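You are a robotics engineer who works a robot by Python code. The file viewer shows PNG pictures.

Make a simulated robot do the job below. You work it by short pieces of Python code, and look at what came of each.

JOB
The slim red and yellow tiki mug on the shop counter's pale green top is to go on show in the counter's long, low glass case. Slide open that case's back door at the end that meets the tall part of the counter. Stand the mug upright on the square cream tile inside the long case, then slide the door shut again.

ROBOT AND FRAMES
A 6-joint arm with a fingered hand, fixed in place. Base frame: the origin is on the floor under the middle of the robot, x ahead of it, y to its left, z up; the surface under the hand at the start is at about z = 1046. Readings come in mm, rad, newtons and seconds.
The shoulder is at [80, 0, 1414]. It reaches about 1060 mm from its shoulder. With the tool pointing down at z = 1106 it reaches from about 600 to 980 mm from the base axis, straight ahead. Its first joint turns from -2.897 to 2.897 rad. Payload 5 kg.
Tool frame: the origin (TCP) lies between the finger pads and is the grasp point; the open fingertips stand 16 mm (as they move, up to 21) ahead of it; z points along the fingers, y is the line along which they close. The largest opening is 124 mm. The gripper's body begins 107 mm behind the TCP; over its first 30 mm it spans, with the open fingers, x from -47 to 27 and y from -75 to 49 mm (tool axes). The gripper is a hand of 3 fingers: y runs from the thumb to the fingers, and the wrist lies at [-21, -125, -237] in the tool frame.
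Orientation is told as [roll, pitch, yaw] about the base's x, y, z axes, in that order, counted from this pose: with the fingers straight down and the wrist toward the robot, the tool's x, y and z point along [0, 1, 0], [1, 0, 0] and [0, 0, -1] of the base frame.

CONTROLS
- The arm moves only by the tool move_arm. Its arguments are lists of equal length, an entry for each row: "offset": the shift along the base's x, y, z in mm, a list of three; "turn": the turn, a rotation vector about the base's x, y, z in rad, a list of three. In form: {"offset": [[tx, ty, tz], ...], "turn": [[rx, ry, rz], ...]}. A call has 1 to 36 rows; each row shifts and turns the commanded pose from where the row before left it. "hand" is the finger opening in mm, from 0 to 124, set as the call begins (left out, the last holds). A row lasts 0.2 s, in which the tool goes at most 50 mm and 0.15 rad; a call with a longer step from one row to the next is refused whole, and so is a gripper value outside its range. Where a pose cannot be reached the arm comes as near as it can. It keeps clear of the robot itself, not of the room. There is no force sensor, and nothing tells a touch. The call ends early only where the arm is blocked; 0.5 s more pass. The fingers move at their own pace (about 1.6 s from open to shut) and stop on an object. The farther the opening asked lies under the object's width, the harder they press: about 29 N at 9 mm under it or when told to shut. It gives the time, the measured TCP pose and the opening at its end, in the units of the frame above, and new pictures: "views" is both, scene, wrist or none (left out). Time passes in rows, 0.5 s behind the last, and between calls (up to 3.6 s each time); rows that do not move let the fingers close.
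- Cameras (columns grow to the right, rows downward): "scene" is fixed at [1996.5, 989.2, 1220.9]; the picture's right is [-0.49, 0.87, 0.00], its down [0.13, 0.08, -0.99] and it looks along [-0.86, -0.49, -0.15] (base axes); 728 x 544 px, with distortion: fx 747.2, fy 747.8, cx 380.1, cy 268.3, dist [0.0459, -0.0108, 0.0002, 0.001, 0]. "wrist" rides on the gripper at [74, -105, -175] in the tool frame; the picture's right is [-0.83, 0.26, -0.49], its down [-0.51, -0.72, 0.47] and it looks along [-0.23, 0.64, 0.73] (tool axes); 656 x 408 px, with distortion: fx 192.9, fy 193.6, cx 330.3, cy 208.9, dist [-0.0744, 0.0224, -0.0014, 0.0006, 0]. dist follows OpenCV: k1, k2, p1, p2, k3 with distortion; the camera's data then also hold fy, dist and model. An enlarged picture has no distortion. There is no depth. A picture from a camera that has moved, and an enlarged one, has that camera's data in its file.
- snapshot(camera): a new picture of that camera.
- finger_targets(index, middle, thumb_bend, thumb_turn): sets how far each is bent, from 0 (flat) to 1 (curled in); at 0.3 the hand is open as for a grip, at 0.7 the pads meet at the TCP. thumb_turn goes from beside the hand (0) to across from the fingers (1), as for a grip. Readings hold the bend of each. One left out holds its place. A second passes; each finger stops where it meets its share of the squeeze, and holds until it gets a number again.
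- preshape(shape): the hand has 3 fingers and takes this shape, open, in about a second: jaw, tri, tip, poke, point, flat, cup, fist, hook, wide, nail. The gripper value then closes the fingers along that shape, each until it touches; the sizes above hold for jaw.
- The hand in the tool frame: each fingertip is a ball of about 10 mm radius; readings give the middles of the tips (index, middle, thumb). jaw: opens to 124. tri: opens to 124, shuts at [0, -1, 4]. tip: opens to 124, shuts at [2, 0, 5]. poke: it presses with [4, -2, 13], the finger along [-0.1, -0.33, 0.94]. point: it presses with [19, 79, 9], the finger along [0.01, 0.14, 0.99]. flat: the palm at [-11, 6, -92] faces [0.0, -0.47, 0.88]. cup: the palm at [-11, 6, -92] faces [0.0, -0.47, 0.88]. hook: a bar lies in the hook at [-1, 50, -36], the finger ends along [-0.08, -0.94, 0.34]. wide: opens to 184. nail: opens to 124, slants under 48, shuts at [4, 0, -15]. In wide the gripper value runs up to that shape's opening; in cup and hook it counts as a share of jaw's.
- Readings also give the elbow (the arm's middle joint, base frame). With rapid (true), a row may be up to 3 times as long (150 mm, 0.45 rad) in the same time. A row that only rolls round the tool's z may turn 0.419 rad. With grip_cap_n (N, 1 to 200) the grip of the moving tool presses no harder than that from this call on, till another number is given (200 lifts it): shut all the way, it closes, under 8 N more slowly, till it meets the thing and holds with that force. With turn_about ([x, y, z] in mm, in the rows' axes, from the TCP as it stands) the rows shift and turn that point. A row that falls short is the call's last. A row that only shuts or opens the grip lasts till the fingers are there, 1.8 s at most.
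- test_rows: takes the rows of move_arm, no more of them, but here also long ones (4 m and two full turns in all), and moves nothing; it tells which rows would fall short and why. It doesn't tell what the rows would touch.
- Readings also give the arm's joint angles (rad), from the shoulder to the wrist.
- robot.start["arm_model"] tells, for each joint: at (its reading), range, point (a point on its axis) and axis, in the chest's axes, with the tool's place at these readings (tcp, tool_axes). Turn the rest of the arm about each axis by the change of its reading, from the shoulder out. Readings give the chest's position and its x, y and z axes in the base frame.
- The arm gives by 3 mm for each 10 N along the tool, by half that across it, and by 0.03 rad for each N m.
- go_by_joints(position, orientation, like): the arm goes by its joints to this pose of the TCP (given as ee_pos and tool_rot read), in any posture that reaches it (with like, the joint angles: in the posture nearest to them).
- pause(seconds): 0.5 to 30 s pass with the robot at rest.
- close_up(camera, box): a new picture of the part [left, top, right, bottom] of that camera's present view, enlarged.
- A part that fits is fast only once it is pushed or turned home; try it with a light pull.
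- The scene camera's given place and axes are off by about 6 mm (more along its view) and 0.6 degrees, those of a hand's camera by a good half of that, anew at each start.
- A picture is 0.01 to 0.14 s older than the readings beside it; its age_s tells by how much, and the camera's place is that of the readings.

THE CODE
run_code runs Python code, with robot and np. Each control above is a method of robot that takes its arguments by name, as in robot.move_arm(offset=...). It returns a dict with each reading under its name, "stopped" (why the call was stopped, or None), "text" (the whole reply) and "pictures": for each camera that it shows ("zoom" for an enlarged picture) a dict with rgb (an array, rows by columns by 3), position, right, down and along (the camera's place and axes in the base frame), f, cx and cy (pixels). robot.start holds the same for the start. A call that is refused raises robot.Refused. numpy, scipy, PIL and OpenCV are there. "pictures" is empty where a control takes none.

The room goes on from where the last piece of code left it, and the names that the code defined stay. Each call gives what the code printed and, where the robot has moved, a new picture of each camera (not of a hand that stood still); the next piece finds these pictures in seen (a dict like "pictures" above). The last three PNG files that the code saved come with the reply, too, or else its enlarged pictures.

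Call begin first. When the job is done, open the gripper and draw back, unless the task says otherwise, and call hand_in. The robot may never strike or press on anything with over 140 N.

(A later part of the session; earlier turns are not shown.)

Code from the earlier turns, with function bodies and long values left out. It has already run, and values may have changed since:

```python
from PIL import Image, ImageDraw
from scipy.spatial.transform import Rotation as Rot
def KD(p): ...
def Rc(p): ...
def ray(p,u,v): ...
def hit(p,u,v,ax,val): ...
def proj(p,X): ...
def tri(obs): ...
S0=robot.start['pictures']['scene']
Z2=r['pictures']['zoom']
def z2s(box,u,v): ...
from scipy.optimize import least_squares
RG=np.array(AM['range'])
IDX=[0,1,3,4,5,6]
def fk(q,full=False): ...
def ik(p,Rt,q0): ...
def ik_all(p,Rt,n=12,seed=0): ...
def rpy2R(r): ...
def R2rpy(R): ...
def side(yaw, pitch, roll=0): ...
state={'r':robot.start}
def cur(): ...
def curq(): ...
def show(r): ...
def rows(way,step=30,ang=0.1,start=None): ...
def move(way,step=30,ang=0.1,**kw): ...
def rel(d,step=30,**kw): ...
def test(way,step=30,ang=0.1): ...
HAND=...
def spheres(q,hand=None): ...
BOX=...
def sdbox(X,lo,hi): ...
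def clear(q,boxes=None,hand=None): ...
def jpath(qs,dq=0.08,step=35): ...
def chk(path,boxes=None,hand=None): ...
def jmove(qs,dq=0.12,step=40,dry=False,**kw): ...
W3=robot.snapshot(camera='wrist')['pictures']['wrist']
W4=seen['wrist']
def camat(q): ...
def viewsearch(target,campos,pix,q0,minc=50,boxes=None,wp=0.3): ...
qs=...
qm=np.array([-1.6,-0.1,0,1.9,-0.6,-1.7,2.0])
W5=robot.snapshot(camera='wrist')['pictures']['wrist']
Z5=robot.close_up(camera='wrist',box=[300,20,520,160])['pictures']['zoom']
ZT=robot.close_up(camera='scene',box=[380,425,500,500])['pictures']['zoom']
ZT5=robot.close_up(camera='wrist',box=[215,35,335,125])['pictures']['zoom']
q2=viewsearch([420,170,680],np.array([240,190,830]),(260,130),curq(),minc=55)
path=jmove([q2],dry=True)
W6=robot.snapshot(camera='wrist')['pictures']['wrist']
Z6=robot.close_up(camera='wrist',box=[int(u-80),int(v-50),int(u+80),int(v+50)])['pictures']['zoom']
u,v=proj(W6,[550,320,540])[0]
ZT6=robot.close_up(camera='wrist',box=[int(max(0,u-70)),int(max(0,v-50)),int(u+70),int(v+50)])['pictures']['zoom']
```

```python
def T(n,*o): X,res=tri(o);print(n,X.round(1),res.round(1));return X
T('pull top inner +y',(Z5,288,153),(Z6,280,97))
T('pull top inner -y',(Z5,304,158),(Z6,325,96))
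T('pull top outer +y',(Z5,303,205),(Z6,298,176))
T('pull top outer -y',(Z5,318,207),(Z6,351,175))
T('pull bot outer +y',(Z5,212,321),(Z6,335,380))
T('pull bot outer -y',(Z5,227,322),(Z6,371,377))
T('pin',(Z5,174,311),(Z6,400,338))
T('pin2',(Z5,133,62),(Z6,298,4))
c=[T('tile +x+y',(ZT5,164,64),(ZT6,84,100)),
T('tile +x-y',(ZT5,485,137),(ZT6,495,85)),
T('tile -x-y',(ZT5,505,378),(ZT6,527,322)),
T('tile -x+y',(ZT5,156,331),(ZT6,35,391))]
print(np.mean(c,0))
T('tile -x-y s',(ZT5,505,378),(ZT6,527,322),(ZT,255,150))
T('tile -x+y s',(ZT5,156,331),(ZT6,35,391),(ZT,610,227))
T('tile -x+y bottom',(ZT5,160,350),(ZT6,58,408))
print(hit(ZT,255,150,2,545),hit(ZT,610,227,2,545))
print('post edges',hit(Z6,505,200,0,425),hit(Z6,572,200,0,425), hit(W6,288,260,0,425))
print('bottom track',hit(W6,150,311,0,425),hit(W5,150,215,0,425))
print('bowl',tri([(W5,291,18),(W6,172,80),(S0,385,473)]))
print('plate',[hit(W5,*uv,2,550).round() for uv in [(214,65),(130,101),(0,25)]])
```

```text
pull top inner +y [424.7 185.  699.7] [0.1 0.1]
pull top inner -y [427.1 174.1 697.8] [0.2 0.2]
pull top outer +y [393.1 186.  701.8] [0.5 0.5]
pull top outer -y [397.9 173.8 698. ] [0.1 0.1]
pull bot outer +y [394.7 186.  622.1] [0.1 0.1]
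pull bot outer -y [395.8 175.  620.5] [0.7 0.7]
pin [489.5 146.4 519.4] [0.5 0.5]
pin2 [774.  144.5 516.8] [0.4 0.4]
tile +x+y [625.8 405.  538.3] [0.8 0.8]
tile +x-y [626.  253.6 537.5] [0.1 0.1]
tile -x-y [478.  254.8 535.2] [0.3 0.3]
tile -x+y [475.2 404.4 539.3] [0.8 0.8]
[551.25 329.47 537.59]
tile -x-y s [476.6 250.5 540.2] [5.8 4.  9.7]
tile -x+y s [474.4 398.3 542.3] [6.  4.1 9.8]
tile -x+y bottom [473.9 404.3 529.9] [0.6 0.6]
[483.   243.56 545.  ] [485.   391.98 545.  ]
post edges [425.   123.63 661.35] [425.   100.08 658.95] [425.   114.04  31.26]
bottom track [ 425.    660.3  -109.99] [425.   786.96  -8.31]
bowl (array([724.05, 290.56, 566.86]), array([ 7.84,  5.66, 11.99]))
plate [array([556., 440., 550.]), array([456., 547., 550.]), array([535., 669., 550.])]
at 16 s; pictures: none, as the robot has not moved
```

```python
def vline(*obs):
    A=[];b=[]
    for p,u,v in obs:
        r=ray(p,u,v);n=np.array([r[1],-r[0]]);n/=np.linalg.norm(n);A.append(n);b.append(n@p['position'][:2])
    return np.linalg.lstsq(np.array(A),np.array(b),rcond=None)[0]
print('gap line',vline((Z5,450,198),(Z6,572,200)))
print('post inner edge',vline((Z5,420,180),(Z6,505,200)))
print('far end',[hit(W3,*uv,2,944).round() for uv in [(110,347),(194,243),(300,402),(335,242)]])
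print('rail',[hit(W4,*uv,2,940).round() for uv in [(165,403),(250,338)]],'tall corner',hit(W4,440,138,2,1046),hit(W4,326,120,2,1046))
BOX['tall']=([412,-690,0],[828,135,1046]);BOX['long']=([420,110,0],[828,1700,946])
def margin(q): return np.minimum(q-RG[:,0],RG[:,1]-q)[IDX].min()
def track(ps,Rs,q):
    out=[]
    for p,R in zip(ps,Rs):
        q2,e=ik(np.array(p,float),R,q)
        if e>0.5 or (out and np.abs(q2-q).max()>0.7): break
        out.append(q2);q=q2
    return out
def colc(q):
    S,_=spheres(q);return (np.hypot(S[:,0]+120,S[:,1])-62-S[:,3]).min()
import time;t0=time.time()
ys=np.arange(180,601,30)
for roll in (0,180):
  for yaw in (-10,0,15,25):
    for pitch in (20,35,45,55):
        R=side(yaw,pitch,roll)
        for q in ik_all(np.array([405,180,675.]),R,n=5):
            o=track([[405,y,675] for y in ys],[R]*len(ys),q)
            print(roll,yaw,pitch,q,'ymax',ys[len(o)-1],'marg %.2f'%min(map(margin,o)),'col %.0f'%min(map(colc,o)),'minq5 %.2f'%min(abs(x[5]) for x in o))
print(time.time()-t0)
```

```text
gap line [398.43 113.72]
post inner edge [402.47 132.32]
far end [array([ 390., 1487.,  944.]), array([ 821., 1498.,  944.]), array([389., 780., 944.]), array([819., 773., 944.])]
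rail [array([403., 748., 940.]), array([398., 593., 940.])] tall corner [ 403.75  100.28 1046.  ] [ 810.92  117.58 1046.  ]
0 -10 20 [-1.23  0.2   0.    0.63 -1.02 -1.73 -2.5 ] ymax 210 marg 0.27 col 95 minq5 1.70
0 -10 35 [-1.17  0.05  0.    1.03 -0.9  -1.74 -2.86] ymax 300 marg 0.14 col 86 minq5 1.65
0 0 20 [-1.27  0.05  0.    0.83 -1.12 -1.67 -2.59] ymax 240 marg 0.33 col 84 minq5 1.66
0 0 35 [-1.2  -0.05  0.    1.15 -0.98 -1.65 -2.95] ymax 330 marg 0.05 col 78 minq5 1.62
0 0 55 [-1.06 -0.08  0.    1.37 -0.77 -1.68  2.91] ymax 270 marg 0.00 col 77 minq5 1.68
0 15 20 [-1.28 -0.12  0.    1.02 -1.28 -1.5  -2.68] ymax 330 marg 0.30 col 72 minq5 1.50
0 15 45 [-1.14 -0.21  0.    1.41 -0.97 -1.46  2.98] ymax 210 marg 0.01 col 60 minq5 1.46
0 15 55 [-1.06 -0.2   0.    1.48 -0.85 -1.5   2.74] ymax 420 marg 0.00 col 58 minq5 1.50
0 25 20 [-1.25 -0.22  0.    1.11 -1.4  -1.34 -2.7 ] ymax 360 marg 0.30 col 65 minq5 1.34
0 25 45 [-1.11 -0.3   0.    1.48 -1.03 -1.29  2.89] ymax 360 marg 0.01 col 54 minq5 1.29
0 25 55 [-1.04 -0.28  0.    1.55 -0.89 -1.34  2.63] ymax 480 marg 0.02 col 50 minq5 1.34
180 -10 20 [-0.8  -0.45  0.    1.4  -2.4  -0.44  1.18] ymax 510 marg 0.46 col 19 minq5 0.44
180 -10 20 [-0.8  -0.45  0.    1.4   0.74  0.44 -1.96] ymax 510 marg 0.12 col 19 minq5 0.44
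180 -10 35 [-0.62 -0.49  0.    1.59 -1.25 -0.05  0.1 ] ymax 600 marg 0.30 col -8 minq5 0.05
180 -10 45 [-0.5  -0.47  0.    1.68  0.46 -0.27 -1.56] ymax 600 marg 0.64 col -26 minq5 0.25
180 -10 55 [-0.39 -0.44  0.    1.73  0.54 -0.53 -1.57] ymax 600 marg 0.71 col -36 minq5 0.47
180 0 20 [-0.47 -0.47  0.    1.41 -0.54  0.4  -0.91] ymax 570 marg 0.22 col -30 minq5 0.34
180 0 20 [-0.47 -0.47  0.    1.41  2.6  -0.4   2.23] ymax 180 marg 0.26 col -30 minq5 0.40
180 0 35 [-0.37 -0.48  0.    1.59  1.44 -0.33 -2.78] ymax 240 marg 0.22 col -47 minq5 0.07
180 0 45 [-0.31 -0.46  0.    1.67  0.97 -0.51 -2.24] ymax 600 marg 0.69 col -51 minq5 0.29
180 0 55 [-0.26 -0.41  0.    1.71  0.78 -0.72 -1.96] ymax 600 marg 0.74 col -43 minq5 0.43
180 15 20 [-0.03 -0.41  0.    1.38 -1.43  0.88 -0.34] ymax 600 marg 0.08 col -56 minq5 0.26
180 15 20 [-0.03 -0.41  0.    1.38  1.71 -0.88  2.8 ] ymax 330 marg 0.18 col -56 minq5 0.31
180 15 35 [-0.07 -0.42  0.    1.56  1.31 -0.84 -2.91] ymax 600 marg 0.09 col -59 minq5 0.11
180 15 45 [-0.1  -0.4   0.    1.63  1.06 -0.91 -2.57] ymax 600 marg 0.44 col -47 minq5 0.23
180 15 55 [-0.12 -0.34  0.    1.67  0.88 -1.03 -2.29] ymax 600 marg 0.72 col -26 minq5 0.41
180 25 20 [ 0.13 -0.34  0.    1.34  1.5  -1.15  2.84] ymax 510 marg 0.01 col -29 minq5 0.28
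180 25 35 [ 0.05 -0.36  0.    1.52  1.23 -1.1  -2.98] ymax 600 marg 0.02 col -33 minq5 0.08
180 25 45 [-0.01 -0.33  0.    1.59  1.04 -1.13 -2.69] ymax 600 marg 0.31 col -23 minq5 0.29
180 25 55 [-0.06 -0.28  0.    1.62  0.89 -1.21 -2.43] ymax 600 marg 0.57 col -2 minq5 0.49
17.877127170562744
at 16 s; pictures: none, as the robot has not moved
```

```python
BOX={'tall':([397,-690,0],[828,135,1046]),'top':([397,110,900],[828,1500,946]),'door':([424,110,0],[828,1500,946]),'door2':([408,760,0],[828,1500,946]),'mug':([628,-266,1046],[684,-208,1218]),'base':([-500,-300,0],[280,300,330])}
def handm(g):
    h=list(HAND);d=(124-g)/2
    h[0]=([0,-72+d,3],10);h[1]=([8,71-d,5],10);h[2]=([-16,72-d,5],10)
    h[3]=([0,-68+d*.65,-33],14);h[4]=([8,76-d*.65,-28],14);h[5]=([-16,76-d*.65,-28],14)
    return h
ys=np.arange(180,601,20)
for yaw0,yaw1 in ((-15,-15),(-10,-10),(-15,0),(-12,5),(-20,0)):
    for p0,p1 in ((15,15),(20,20),(25,25),(20,30),(45,45),(55,55)):
        Rs=[side(np.interp(y,[180,560],[yaw0,yaw1]),np.interp(y,[180,560],[p0,p1]),180) for y in ys]
        for q in ik_all(np.array([403,180,675.]),Rs[0],n=4):
            if q[5]>0: continue
            o=track([[403,y,675] for y in ys],Rs,q)
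            print(yaw0,yaw1,p0,p1,q,'ymax',ys[len(o)-1],'marg %.2f'%min(map(margin,o)),'col %.0f'%min(map(colc,o)),'minq5 %.2f'%min(abs(x[5]) for x in o),o[min(len(o)-1,18)])
print('tile')
for pitch in (10,20,30,40):
  for yaw in (-10,0,10,20):
    for q in ik_all(np.array([551,329,660.]),side(yaw,pitch,180),n=4): print(yaw,pitch,q)
```

```text
-15 -15 15 15 [-1.   -0.4   0.    1.3  -2.12 -0.7   0.98] ymax 480 marg 0.40 col 44 minq5 0.70 [-1.39  0.37  0.    0.43 -1.84 -1.01  0.94]
-15 -15 20 20 [-0.95 -0.43  0.    1.39 -2.04 -0.58  0.93] ymax 500 marg 0.50 col 38 minq5 0.58 [-1.38  0.36  0.    0.53 -1.73 -0.93  0.86]
-15 -15 25 25 [-0.89 -0.45  0.    1.47 -1.94 -0.46  0.85] ymax 540 marg 0.33 col 30 minq5 0.46 [-1.38  0.49  0.    0.36 -1.71 -0.88  0.93]
-15 -15 20 30 [-0.95 -0.43  0.    1.39 -2.04 -0.58  0.93] ymax 560 marg 0.38 col 38 minq5 0.58 [-1.36  0.39  0.    0.6  -1.55 -0.81  0.76]
-15 -15 45 45 [-0.6  -0.48  0.    1.68 -0.17 -0.24 -0.84] ymax 600 marg 0.53 col -10 minq5 0.24 [-1.27  0.28  0.    0.93 -1.05 -0.67  0.37]
-15 -15 55 55 [-0.47 -0.45  0.    1.74  0.32 -0.46 -1.27] ymax 600 marg 0.70 col -27 minq5 0.45 [-1.2   0.25  0.    1.04 -0.71 -0.64  0.12]
-10 -10 15 15 [-0.87 -0.42  0.    1.32 -2.42 -0.58  1.18] ymax 500 marg 0.40 col 28 minq5 0.58 [-1.38  0.37  0.    0.44 -1.92 -0.94  0.97]
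-10 -10 20 20 [-0.81 -0.45  0.    1.4  -2.38 -0.44  1.17] ymax 520 marg 0.48 col 21 minq5 0.44 [-1.37  0.36  0.    0.53 -1.81 -0.86  0.89]
-10 -10 25 25 [-0.75 -0.47  0.    1.47 -2.33 -0.31  1.13] ymax 560 marg 0.30 col 13 minq5 0.31 [-1.36  0.37  0.    0.58 -1.7  -0.78  0.82]
-10 -10 20 30 [-0.81 -0.45  0.    1.4  -2.38 -0.44  1.17] ymax 580 marg 0.34 col 21 minq5 0.44 [-1.33  0.32  0.    0.72 -1.56 -0.72  0.69]
-10 -10 45 45 [-0.51 -0.48  0.    1.68  0.45 -0.26 -1.54] ymax 600 marg 0.64 col -26 minq5 0.25 [-1.24  0.24  0.    0.99 -1.   -0.59  0.25]
-10 -10 55 55 [-0.4  -0.44  0.    1.73  0.54 -0.53 -1.57] ymax 600 marg 0.71 col -36 minq5 0.47 [-1.17  0.23  0.    1.08 -0.61 -0.58 -0.04]
-15 0 15 15 [-1.   -0.4   0.    1.3  -2.12 -0.7   0.98] ymax 540 marg 0.32 col 44 minq5 0.70 [-1.34  0.41  0.    0.35 -2.14 -0.83  1.09]
-15 0 20 20 [-0.95 -0.43  0.    1.39 -2.04 -0.58  0.93] ymax 560 marg 0.45 col 38 minq5 0.58 [-1.32  0.3   0.    0.62 -1.96 -0.69  0.91]
-15 0 25 25 [-0.89 -0.45  0.    1.47 -1.94 -0.46  0.85] ymax 580 marg 0.48 col 30 minq5 0.46 [-1.3   0.25  0.    0.77 -1.78 -0.59  0.76]
-15 0 20 30 [-0.95 -0.43  0.    1.39 -2.04 -0.58  0.93] ymax 600 marg 0.48 col 38 minq5 0.52 [-1.28  0.22  0.    0.86 -1.6  -0.53  0.61]
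-15 0 45 45 [-0.6  -0.48  0.    1.68 -0.17 -0.24 -0.84] ymax 600 marg 0.68 col -10 minq5 0.24 [-1.19  0.18  0.    1.06 -0.81 -0.44 -0.04]
-15 0 55 55 [-0.47 -0.45  0.    1.74  0.32 -0.46 -1.27] ymax 600 marg 0.70 col -27 minq5 0.44 [-1.12  0.19  0.    1.12 -0.34 -0.49 -0.42]
-12 5 15 15 [-0.92 -0.42  0.    1.31 -2.28 -0.63  1.08] ymax 560 marg 0.29 col 35 minq5 0.63 [-1.3   0.31  0.    0.53 -2.21 -0.72  1.07]
-12 5 20 20 [-0.87 -0.44  0.    1.4  -2.22 -0.5   1.05] ymax 580 marg 0.39 col 29 minq5 0.50 [-1.29  0.25  0.    0.71 -2.04 -0.59  0.93]
-12 5 25 25 [-0.81 -0.46  0.    1.47 -2.14 -0.36  0.98] ymax 600 marg 0.42 col 21 minq5 0.36 [-1.26  0.21  0.    0.83 -1.85 -0.49  0.77]
-12 5 20 30 [-0.87 -0.44  0.    1.4  -2.22 -0.5   1.05] ymax 600 marg 0.59 col 29 minq5 0.41 [-1.24  0.18  0.    0.92 -1.63 -0.42  0.58]
-12 5 45 45 [-0.54 -0.48  0.    1.68  0.22 -0.24 -1.28] ymax 600 marg 0.67 col -20 minq5 0.24 [-1.15  0.16  0.    1.09 -0.64 -0.37 -0.27]
-12 5 55 55 [-0.43 -0.44  0.    1.73  0.46 -0.5  -1.46] ymax 600 marg 0.71 col -33 minq5 0.41 [-1.09  0.18  0.    1.13 -0.16 -0.47 -0.66]
-20 0 15 15 [-1.1  -0.37  0.    1.29 -1.92 -0.83  0.86] ymax 540 marg 0.30 col 54 minq5 0.80 [-1.34  0.42  0.    0.34 -2.14 -0.84  1.1 ]
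-20 0 20 20 [-1.05 -0.4   0.    1.37 -1.84 -0.72  0.81] ymax 560 marg 0.45 col 49 minq5 0.69 [-1.32  0.31  0.    0.62 -1.95 -0.7   0.91]
-20 0 25 25 [-0.99 -0.42  0.    1.45 -1.75 -0.61  0.74] ymax 580 marg 0.48 col 43 minq5 0.60 [-1.3   0.25  0.    0.76 -1.77 -0.6   0.76]
-20 0 20 30 [-1.05 -0.4   0.    1.37 -1.84 -0.72  0.81] ymax 600 marg 0.48 col 49 minq5 0.52 [-1.28  0.22  0.    0.86 -1.59 -0.53  0.61]
-20 0 45 45 [-0.7  -0.47  0.    1.68 -0.65 -0.31 -0.27] ymax 600 marg 0.69 col 4 minq5 0.31 [-1.19  0.18  0.    1.06 -0.82 -0.44 -0.03]
-20 0 55 55 [-0.55 -0.45  0.    1.74  0.04 -0.43 -0.91] ymax 600 marg 0.71 col -17 minq5 0.43 [-1.12  0.19  0.    1.12 -0.35 -0.49 -0.41]
tile
-10 10 [-0.83  0.14  0.    0.65 -2.58 -0.71  1.28]
0 10 [-0.7   0.09  0.    0.73  0.08  0.62 -1.53]
10 10 [-0.56  0.08  0.    0.73 -0.45  0.66 -1.14]
10 10 [-0.56  0.08  0.    0.73  2.7  -0.66  2.  ]
20 10 [-0.42  0.12  0.    0.68 -0.85  0.81 -0.89]
20 10 [-0.42  0.12  0.    0.68  2.29 -0.81  2.26]
-10 20 [-0.8   0.05  0.    0.93 -2.37 -0.42  1.15]
0 20 [-0.67  0.01  0.    0.97 -0.01  0.31 -1.35]
10 20 [-0.54  0.01  0.    0.97 -0.8   0.42 -0.69]
10 20 [-0.54  0.01  0.    0.97  2.34 -0.42  2.46]
20 20 [-0.42  0.05  0.    0.93 -1.19  0.63 -0.43]
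20 20 [-0.42  0.05  0.    0.93  1.95 -0.63  2.71]
-10 30 [-0.75  0.01  0.    1.1  -1.82 -0.2   0.68]
0 30 [-0.64 -0.02  0.    1.12 -0.94  0.09 -0.33]
0 30 [-0.64 -0.02  0.    1.12  2.21 -0.09  2.81]
10 30 [-0.52 -0.01  0.    1.11 -1.49  0.34  0.09]
-10 40 [-0.69  0.    0.    1.2  -0.42 -0.19 -0.64]
-10 40 [-0.69  0.    0.    1.2   2.72  0.19  2.5 ]
0 40 [-0.59 -0.01  0.    1.21  0.73 -0.24 -1.92]
10 40 [-0.5   0.01  0.    1.19  1.08 -0.44 -2.39]
20 40 [-0.41  0.05  0.    1.14  1.17 -0.66 -2.6 ]
at 16 s; pictures: none, as the robot has not moved
```

```python
Rd0=side(-12,22,180)
qpre,e=ik(np.array([340,192,690.]),Rd0,[-1,-.45,0,1.4,-2.1,-.55,1.0]);print(qpre,e,clear(qpre,hand=handm(40)))
chk(jpath([curq(),qpre]),hand=handm(40))
qm=np.array([-1.35,-0.4,0,1.55,-1.2,-0.9,1.4]);chk(jpath([curq(),qm,qpre]),hand=handm(40))
r=show(robot.preshape(shape='tip'));print(r['fingertips'],r['bend'])
for g in (60,36,14):
    r=show(robot.move_arm(offset=[[0,0,0]],turn=[[0,0,0]],hand=g));print(r['fingertips'],r['bend'])
```

```text
[-1.34 -0.51  0.    1.51 -1.69 -0.82  0.75] 4.1190013285494164e-13 {'tall': (56, 'h0'), 'top': (175, 'h8'), 'door': (57, 'h2'), 'door2': (497, 'h8'), 'mug': (521, 'up'), 'base': (327, 'h14'), 'col': (71, 'up')}
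22 {'tall': (21, 'h5', 10), 'top': (142, 'h14', 0), 'door': (46, 'h2', 16), 'door2': (497, 'h8', 21), 'mug': (516, 'h9', 3), 'base': (277, 'h2', 0), 'col': (42, 'up', 0)}
23 {'tall': (30, 'h7', 4), 'top': (142, 'h14', 0), 'door': (53, 'h7', 5), 'door2': (449, 'h7', 12), 'mug': (519, 'up', 12), 'base': (277, 'h2', 0), 'col': (42, 'up', 0)}
t 17.2 pos [284.0, 126.5, 628.7] rot [0.258, 0.138, -0.688] gap 116.2 q [-0.984, -0.55, 0.0, 1.749, -0.606, -1.103, 2.028] stopped None
[[0.3, 70.9, 3.0], [-12.5, -3.6, -51.6], [0.2, -71.9, 2.5]] [0.31, 0.9, 0.3, 0.97]
t 18.8 pos [284.0, 126.5, 628.7] rot [0.258, 0.138, -0.688] gap 59.8 q [-0.984, -0.55, 0.0, 1.749, -0.606, -1.103, 2.028] stopped None
[[0.0, 39.0, 5.0], [-12.7, -4.0, -56.1], [-0.3, -42.1, 3.0]] [0.5, 0.93, 0.5, 1.0]
t 20.1 pos [284.0, 126.5, 628.7] rot [0.258, 0.138, -0.688] gap 34.7 q [-0.984, -0.55, 0.0, 1.749, -0.606, -1.103, 2.028] stopped None
[[2.7, 27.0, 6.2], [-13.5, -5.2, -57.2], [-0.6, -28.3, 3.8]] [0.58, 0.93, 0.59, 1.0]
t 21.8 pos [284.0, 126.5, 628.7] rot [0.258, 0.138, -0.688] gap 13.8 q [-0.984, -0.55, 0.0, 1.749, -0.606, -1.103, 2.028] stopped None
[[1.8, 16.6, 4.8], [-12.4, -4.2, -57.0], [0.0, -18.0, 3.9]] [0.64, 0.93, 0.66, 1.0]
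at 22 s; pictures: scene, wrist
```

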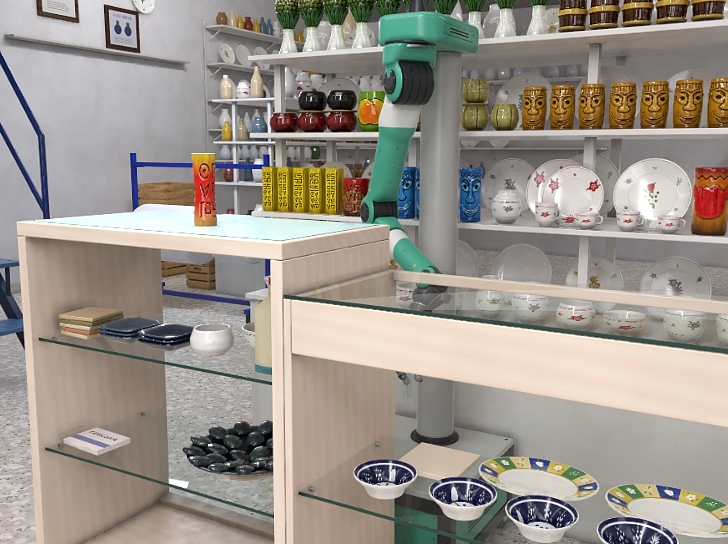

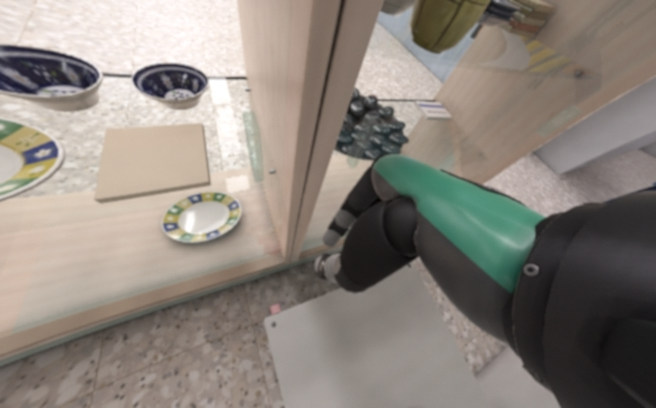

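```python
qm0=np.array([-1.35,-0.52,0,1.65,-0.6,-1.15,1.9])
qm=np.array([-1.55,-0.47,0,1.55,-1.2,-0.95,1.25])
path=jmove([qm0,qm,qpre],dry=True);chk(path,hand=handm(40))
r=jmove([qm0,qm,qpre],step=30,hand=36)
r=move([([340,185,680],Rd0)])
print(r['fingertips'])
W7=robot.snapshot(camera='wrist')['pictures']['wrist']
u,v=proj(W7,[400,180,665])[0]
Z7=robot.close_up(camera='wrist',box=[int(u-90),int(v-56),int(u+90),int(v+56)])['pictures']['zoom']
def pullpts(y=180): return np.array([[x,y+d,z] for x in (395,425) for d in (-5.5,5.5) for z in (620,700)])
def overlay(p,pts,name,col=(255,0,0)):
    im=Image.fromarray(p['rgb']);d=ImageDraw.Draw(im)
    for u,v in proj(p,pts): d.ellipse([u-2,v-2,u+2,v+2],fill=col)
    im.save(name)
def tips():
    p,R=cur();return np.array([p+R@np.array(t) for t in state['r']['fingertips']])
overlay(Z7,np.vstack([pullpts(),tips()]),'o.png');print(tips())
```

```text
23
every row is in reach
fingertips at the last pose, as now bent (base frame): [[349.0, 209.0, 688.0], [294.0, 200.0, 725.0], [341.0, 175.0, 690.0]]
24 {'tall': (53, 'h7', 0), 'top': (142, 'h14', 0), 'door': (57, 'h2', 23), 'door2': (478, 'h7', 16), 'mug': (493, 'up', 16), 'base': (245, 'h2', 5), 'col': (42, 'up', 0)}
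t 26.9 pos [341.9, 194.1, 691.0] rot [-1.188, 0.001, 1.363] gap 34.9 q [-1.333, -0.513, 0.0, 1.511, -1.691, -0.815, 0.742] stopped None
t 27.5 pos [339.1, 184.6, 681.0] rot [-1.188, -0.001, 1.363] gap 34.9 q [-1.332, -0.513, 0.0, 1.471, -1.731, -0.82, 0.801] stopped None
[[1.3, 27.8, 5.0], [-12.4, -4.2, -57.0], [0.2, -27.7, 2.6]]
[[348.9  210.95 677.95]
 [291.02 190.41 713.79]
 [335.67 157.01 679.82]]
at 28 s; pictures: scene, wrist, o.png
```

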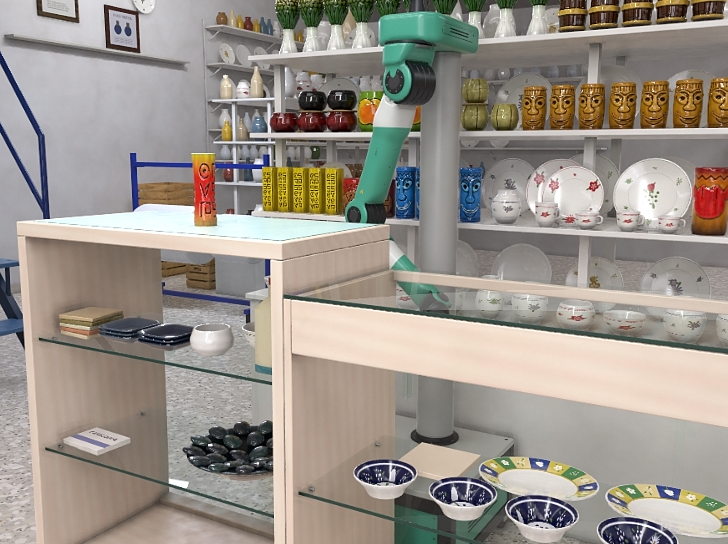

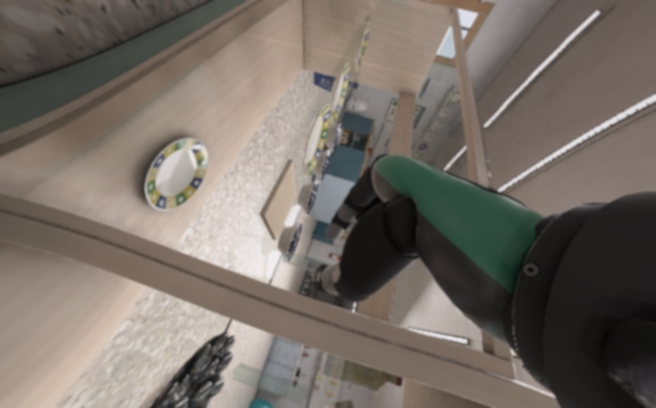

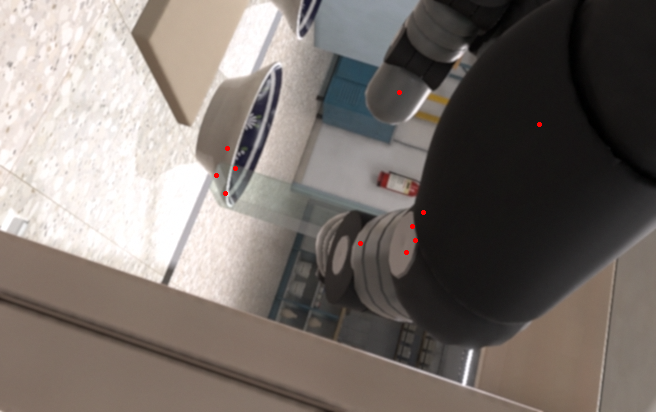

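```python
Rd0=side(-10,20,180)
test([([375,181,672],Rd0),([403,181,670],Rd0)],step=10)
r=move([([375,181,672],Rd0)],step=10,hand=32)
def look(y=180,name='o.png',c=None,w=60):
    W=robot.snapshot(camera='wrist')['pictures']['wrist']
    u,v=proj(W,c if c is not None else [405,y,655])[0]
    Z=robot.close_up(camera='wrist',box=[int(u-w),int(v-w*.62),int(u+w),int(v+w*.62)])['pictures']['zoom']
    overlay(Z,np.vstack([pullpts(y),tips()]),name);Image.fromarray(Z['rgb']).save('raw.png');print(tips());return Z
Z8=look()
ZS=robot.close_up(camera='scene',box=[370,350,490,440])['pictures']['zoom'];overlay(ZS,np.vstack([pullpts(),tips()]),'s.png')
```

```text
every row is in reach
fingertips at the last pose, as now bent (base frame): [[412.0, 207.0, 667.0], [354.0, 186.0, 701.0], [401.0, 153.0, 669.0]]
t 28.8 pos [374.4, 180.1, 671.8] rot [-1.224, 0.002, 1.395] gap 29.3 q [-1.007, -0.478, 0.0, 1.398, -2.131, -0.585, 1.009] stopped None
[[383.87 204.31 667.89]
 [325.05 184.66 702.84]
 [373.82 152.58 670.64]]
at 29 s; pictures: scene, wrist, o.png, raw.png, s.png
```

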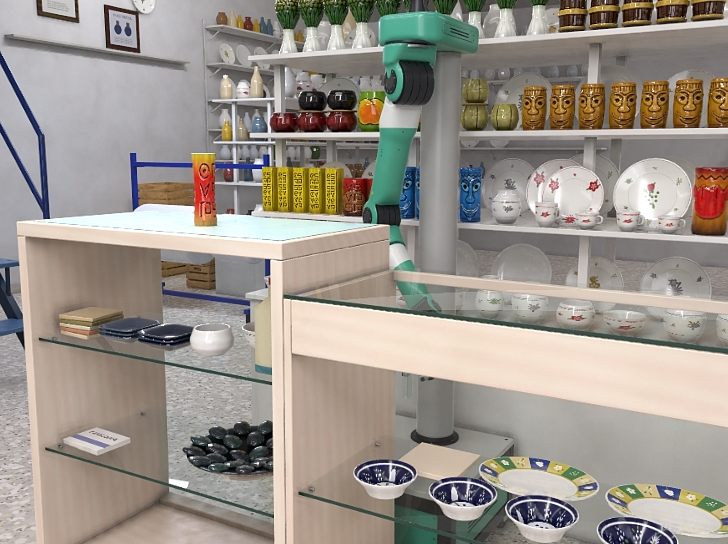

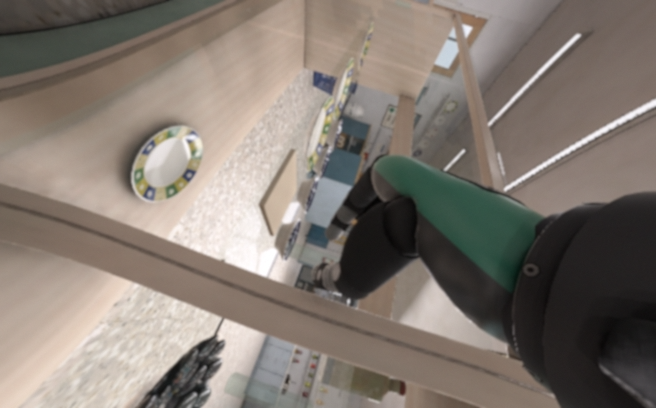

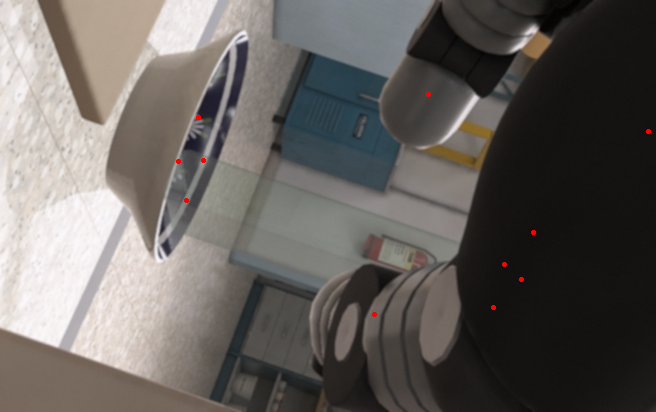

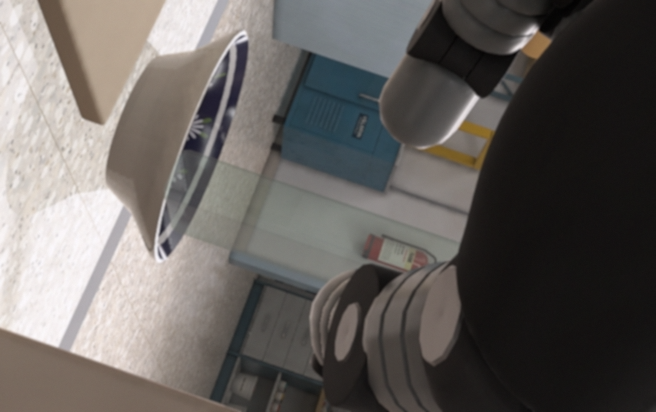

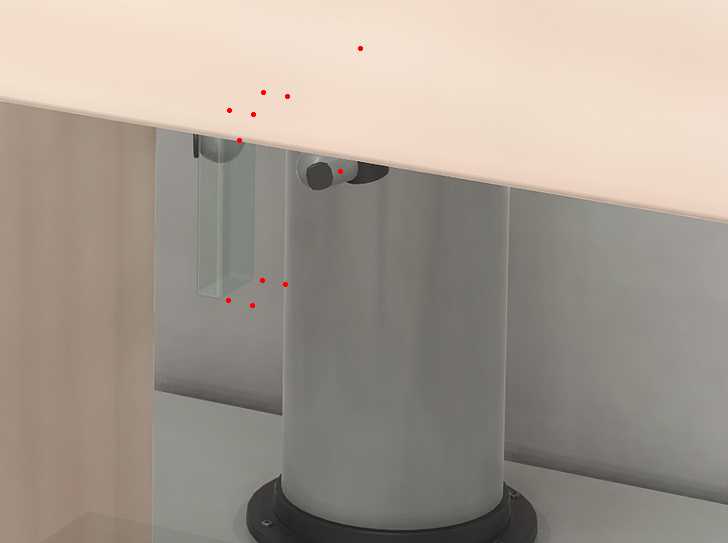

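```python
ZT8=robot.close_up(camera='wrist',box=[215,140,375,240])['pictures']['zoom']
ZP8=robot.close_up(camera='wrist',box=[250,220,360,290])['pictures']['zoom']
Image.fromarray(ZT8['rgb']).resize((1312,820),Image.LANCZOS).save('a.png')
Image.fromarray(Z7['rgb']).resize((1312,824),Image.LANCZOS).save('b.png')
Image.fromarray(ZP8['rgb']).resize((ZP8['rgb'].shape[1]*2,ZP8['rgb'].shape[0]*2),Image.LANCZOS).save('c.png')
print(ZT8['rgb'].shape,Z7['rgb'].shape,ZP8['rgb'].shape)
print(proj(ZT8,c)*2,proj(Z7,c)*2)
```

```text
(412, 656, 3) (412, 656, 3) (412, 656, 3)
[[694.1  391.03]
 [506.32 766.71]
 [420.33 515.01]
 [689.36  70.53]] [[ 537.76  -82.2 ]
 [ 388.08  240.27]
 [ 299.17   59.09]
 [ 513.17 -327.41]]
at 29 s; pictures: a.png, b.png, c.png
```

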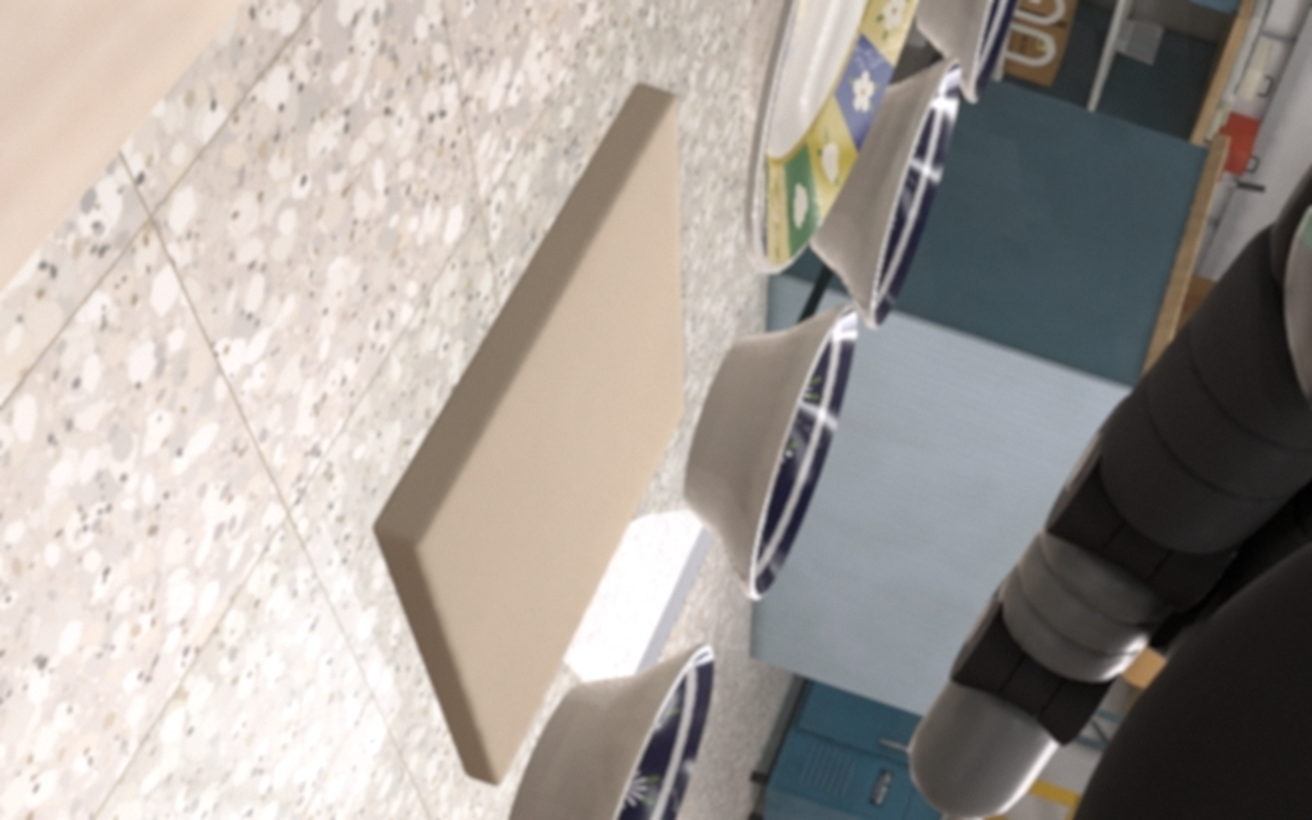

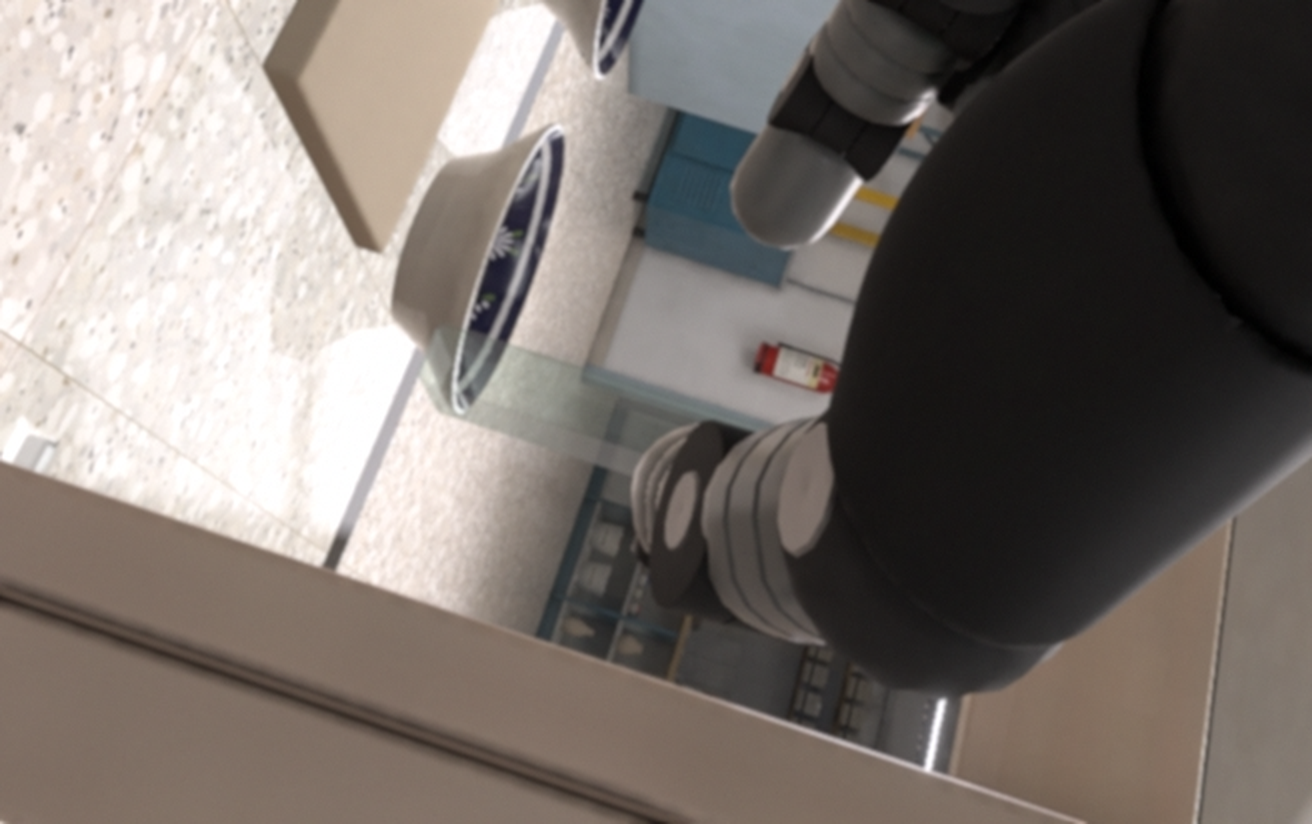

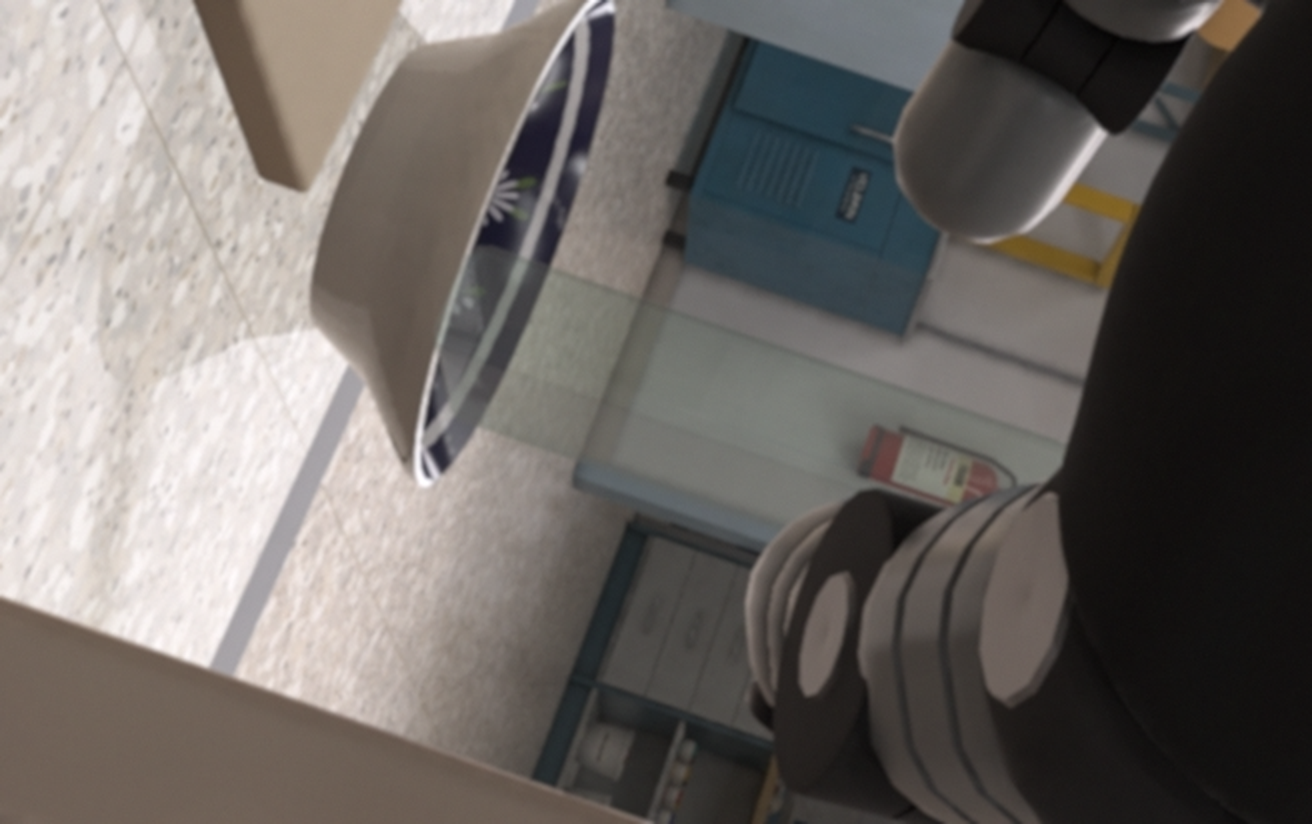

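```python
def corr(p,d):
    A=Rc(p);A2=Rot.from_rotvec(d[:3]).as_matrix()@A
    q=dict(p);q.update(right=A2[0],down=A2[1],along=A2[2],position=np.array(p['position'])+A.T@d[3:6]);return q
def isS(p): return p['position'][0]>1500
def aerr(p,X,u,v):
    r=Rc(p)@ray(p,u,v);x=Rc(p)@(X-p['position']);x/=np.linalg.norm(x);return (x-r)
tileobs={(1,1):[(ZT5,164,64),(ZT6,84,100),(ZT8,341.5,207.5)],(1,-1):[(ZT5,485,137),(ZT6,495,85),(ZT8,249,393),(Z7,190.5,126)],
 (-1,-1):[(ZT5,505,378),(ZT6,527,322),(ZT8,207,271),(Z7,148.5,39),(ZT,255,150)],(-1,1):[(ZT5,156,331),(ZT6,35,391),(ZT8,338.5,47),(ZT,610,227)]}
pobs=[((1,1,1),Z5,288,153),((1,1,1),Z6,280,97),((1,0,1),Z5,304,158),((1,0,1),Z6,325,96),((0,0,1),Z5,318,207),((0,0,1),Z6,351,175),((0,1,0),Z5,212,321),((0,1,0),Z6,335,380),((0,0,0),Z5,227,322),((0,0,0),Z6,371,377),((1,1,0),Z5,204,281),
 ((1,0,0),Z2,198,415),((1,1,0),Z2,220,417),((0,1,0),Z2,253,398)]
lobs=[((0,1),ZP8,320,150),((0,1),ZP8,530,222.5),((1,0),ZP8,241.5,214),((1,0),ZP8,287.5,231),((0,1),Z7,255,173.5),((1,0),Z7,240,212),((1,0),Z7,295,231)]
tip8=tips()[0]
known=[(tip8,ZS,316,172),(tip8,ZP8,487.5,81.5)]
def bf(x):
    dw,ds=x[:6],x[6:12];C=lambda p:corr(p,ds if isS(p) else dw)
    sg=lambda p:0.0006 if isS(p) else 0.003
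    cx,cy,cz,s,a=x[12:17];P=x[17:23].reshape(3,2);res=[dw[:3]/0.006,dw[3:]/3,ds[:3]/0.01,ds[3:]/6]
    for (i,j),ob in tileobs.items():
        X=np.array([cx+s*(i*np.cos(a)-j*np.sin(a)),cy+s*(i*np.sin(a)+j*np.cos(a)),cz])
        for p,u,v in ob: res.append(aerr(C(p),X,u,v)/sg(p))
    for k,p,u,v in pobs: res.append(aerr(C(p),np.array([P[0,k[0]],P[1,k[1]],P[2,k[2]]]),u,v)/sg(p)/1.3)
    for k,p,u,v in lobs:
        pp=C(p);r=ray(pp,u,v);n=np.array([r[1],-r[0]]);n/=np.linalg.norm(n)
        res.append([n@(np.array([P[0,k[0]],P[1,k[1]]])-pp['position'][:2])/0.9])
    for X,p,u,v in known: res.append(aerr(C(p),X,u,v)/sg(p)/2)
    return np.concatenate(res)
x0=np.r_[np.zeros(12),551,329,538,75,0,395,425,174.5,185.5,620,700]
s=least_squares(bf,x0,x_scale=np.r_[[.01]*3,[3]*3,[.01]*3,[3]*3,3,3,3,3,.01,[3]*6])
np.set_printoptions(precision=3)
print(s.x[:6],s.x[6:12],s.x[12:17],s.x[17:]);print(np.sqrt(np.mean(s.fun**2)),np.abs(s.fun).max())
print(np.sqrt(np.diag(np.linalg.inv(s.jac.T@s.jac))))
DW,DS=s.x[:6],s.x[6:12]
def C(p): return corr(p,DS if isS(p) else DW)
```

```text
[ 0.002 -0.004 -0.002  2.142 -2.589 -0.118] [ 0.001 -0.003  0.004  1.935  0.364 -4.784] [550.532 324.978 540.866  74.547  -0.007] [397.762 426.733 171.122 181.837 620.912 700.563]
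0.4992084119828602 1.5272122373710588
[0.003 0.003 0.002 1.136 1.116 1.239 0.003 0.003 0.006 5.651 5.676 5.689
 1.431 0.949 1.202 0.396 0.005 1.221 1.381 0.633 0.688 1.352 1.274]
at 29 s; pictures: none, as the robot has not moved
```

```python
def pullpts(y=176.5): return np.array([[x,y+d,z] for x in (397.8,426.7) for d in (-5.4,5.4) for z in (621,700.5)])
def look(y=176.5,name='o.png',c=None,w=60):
    W=C(robot.snapshot(camera='wrist')['pictures']['wrist'])
    u,v=proj(W,c if c is not None else [405,y,655])[0]
    Z=C(robot.close_up(camera='wrist',box=[int(u-w),int(v-w*.62),int(u+w),int(v+w*.62)])['pictures']['zoom'])
    overlay(Z,np.vstack([pullpts(y),tips()]),name);print(tips().round(1));return Z
def slook(y=176.5,name='s.png',c=None,w=60):
    u,v=proj(C(S0),c if c is not None else [405,y,640])[0]
    u=min(max(u,w),728-w);v=min(max(v,w*.75),544-w*.75)
    Z=C(robot.close_up(camera='scene',box=[int(u-w),int(v-w*.75),int(u+w),int(v+w*.75)])['pictures']['zoom'])
    overlay(Z,np.vstack([pullpts(y),tips()]),name);return Z
r=move([([385,179,668],Rd0),([404,178,668],Rd0)],step=6)
look(name='o0.png')
r=show(robot.move_arm(offset=[[0,0,0]],turn=[[0,0,0]],hand=0,grip_cap_n=15))
r=show(robot.pause(seconds=0.6))
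look();slook()
```

```text
t 30.3 pos [405.0, 179.5, 667.6] rot [-1.218, -0.003, 1.396] gap 29.3 q [-0.794, -0.44, 0.0, 1.368, -2.447, -0.447, 1.23] stopped None
[[414.4 203.7 663.8]
 [355.8 183.8 698.9]
 [404.4 152.  666.3]]
t 32.0 pos [405.3, 180.0, 667.5] rot [-1.218, -0.004, 1.398] gap 5.3 q [-0.792, -0.438, 0.0, 1.367, -2.457, -0.447, 1.237] stopped None
t 32.6 pos [405.2, 179.9, 667.5] rot [-1.218, -0.004, 1.398] gap 5.1 q [-0.792, -0.438, 0.0, 1.368, -2.457, -0.447, 1.239] stopped None
[[411.9 189.6 662.3]
 [342.9 187.3 704.3]
 [405.4 163.4 666.1]]
at 33 s; pictures: scene, wrist, o0.png, o.png, s.png
```

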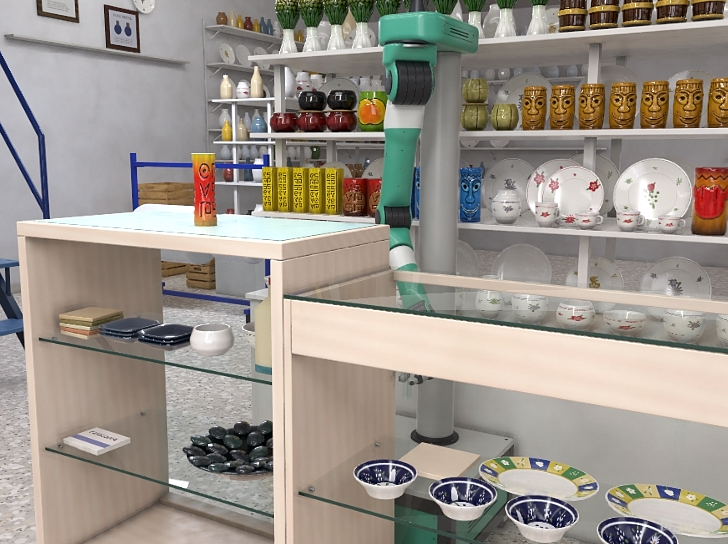

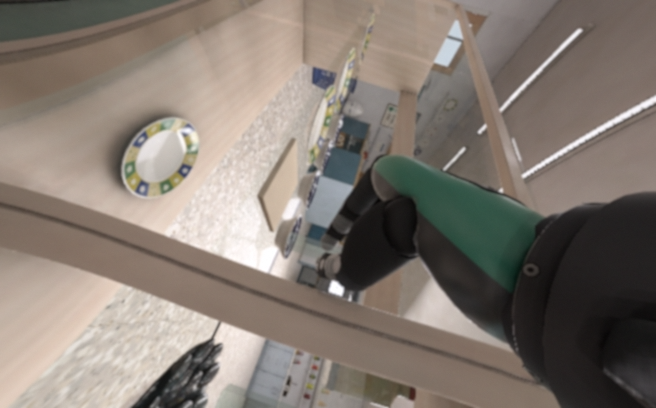

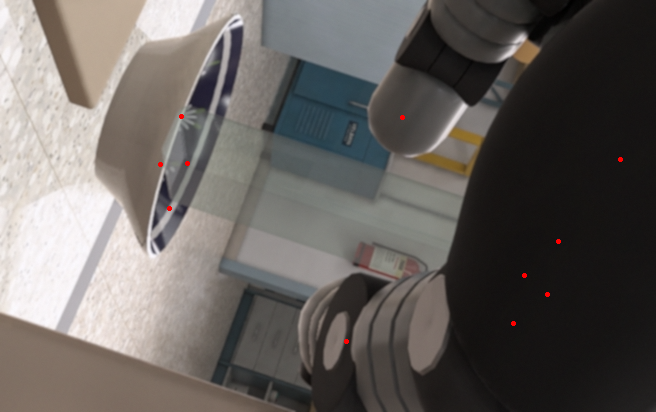

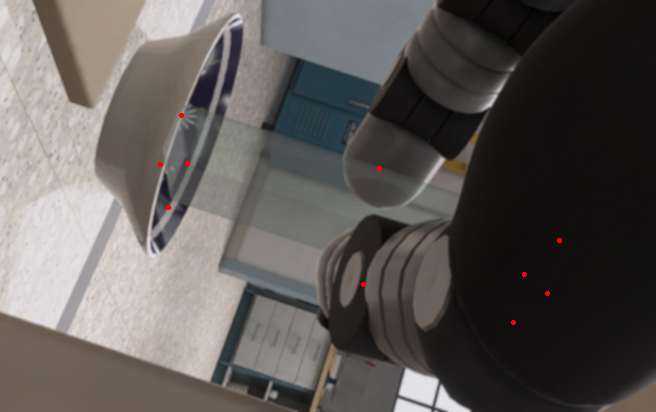

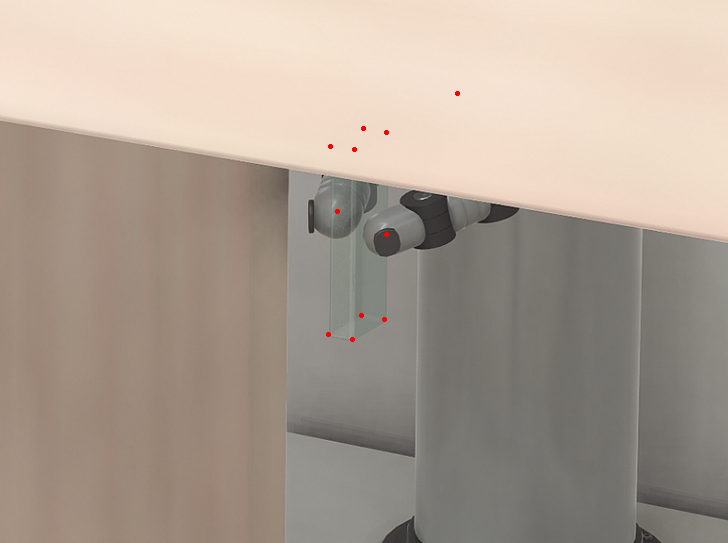

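```python
def Rdoor(y): return side(np.interp(y,[180,560],[-10,-4]),np.interp(y,[180,560],[20,28]),180)
def doorway(y0,y1,x=405,n=6): return [([x,y,np.interp(y,[180,560],[668,672])],Rdoor(y)) for y in np.linspace(y0,y1,n+1)[1:]]
test(doorway(180,570),step=15)
r=move(doorway(180,230,n=2),step=5)
t=tips();yy=(t[0,1]+t[2,1])/2
look(yy);slook(yy)
```

```text
every row is in reach
fingertips at the last pose, as now bent (base frame): [[410.0, 580.0, 666.0], [349.0, 570.0, 716.0], [407.0, 553.0, 670.0]]
t 35.5 pos [404.8, 229.2, 667.7] rot [-1.198, 0.004, 1.409] gap 5.1 q [-0.974, -0.372, 0.0, 1.351, -2.084, -0.506, 0.942] stopped None
[[409.6 238.3 662.2]
 [344.7 237.1 706.6]
 [405.1 211.  666.5]]
at 35 s; pictures: scene, wrist, o.png, s.png
```

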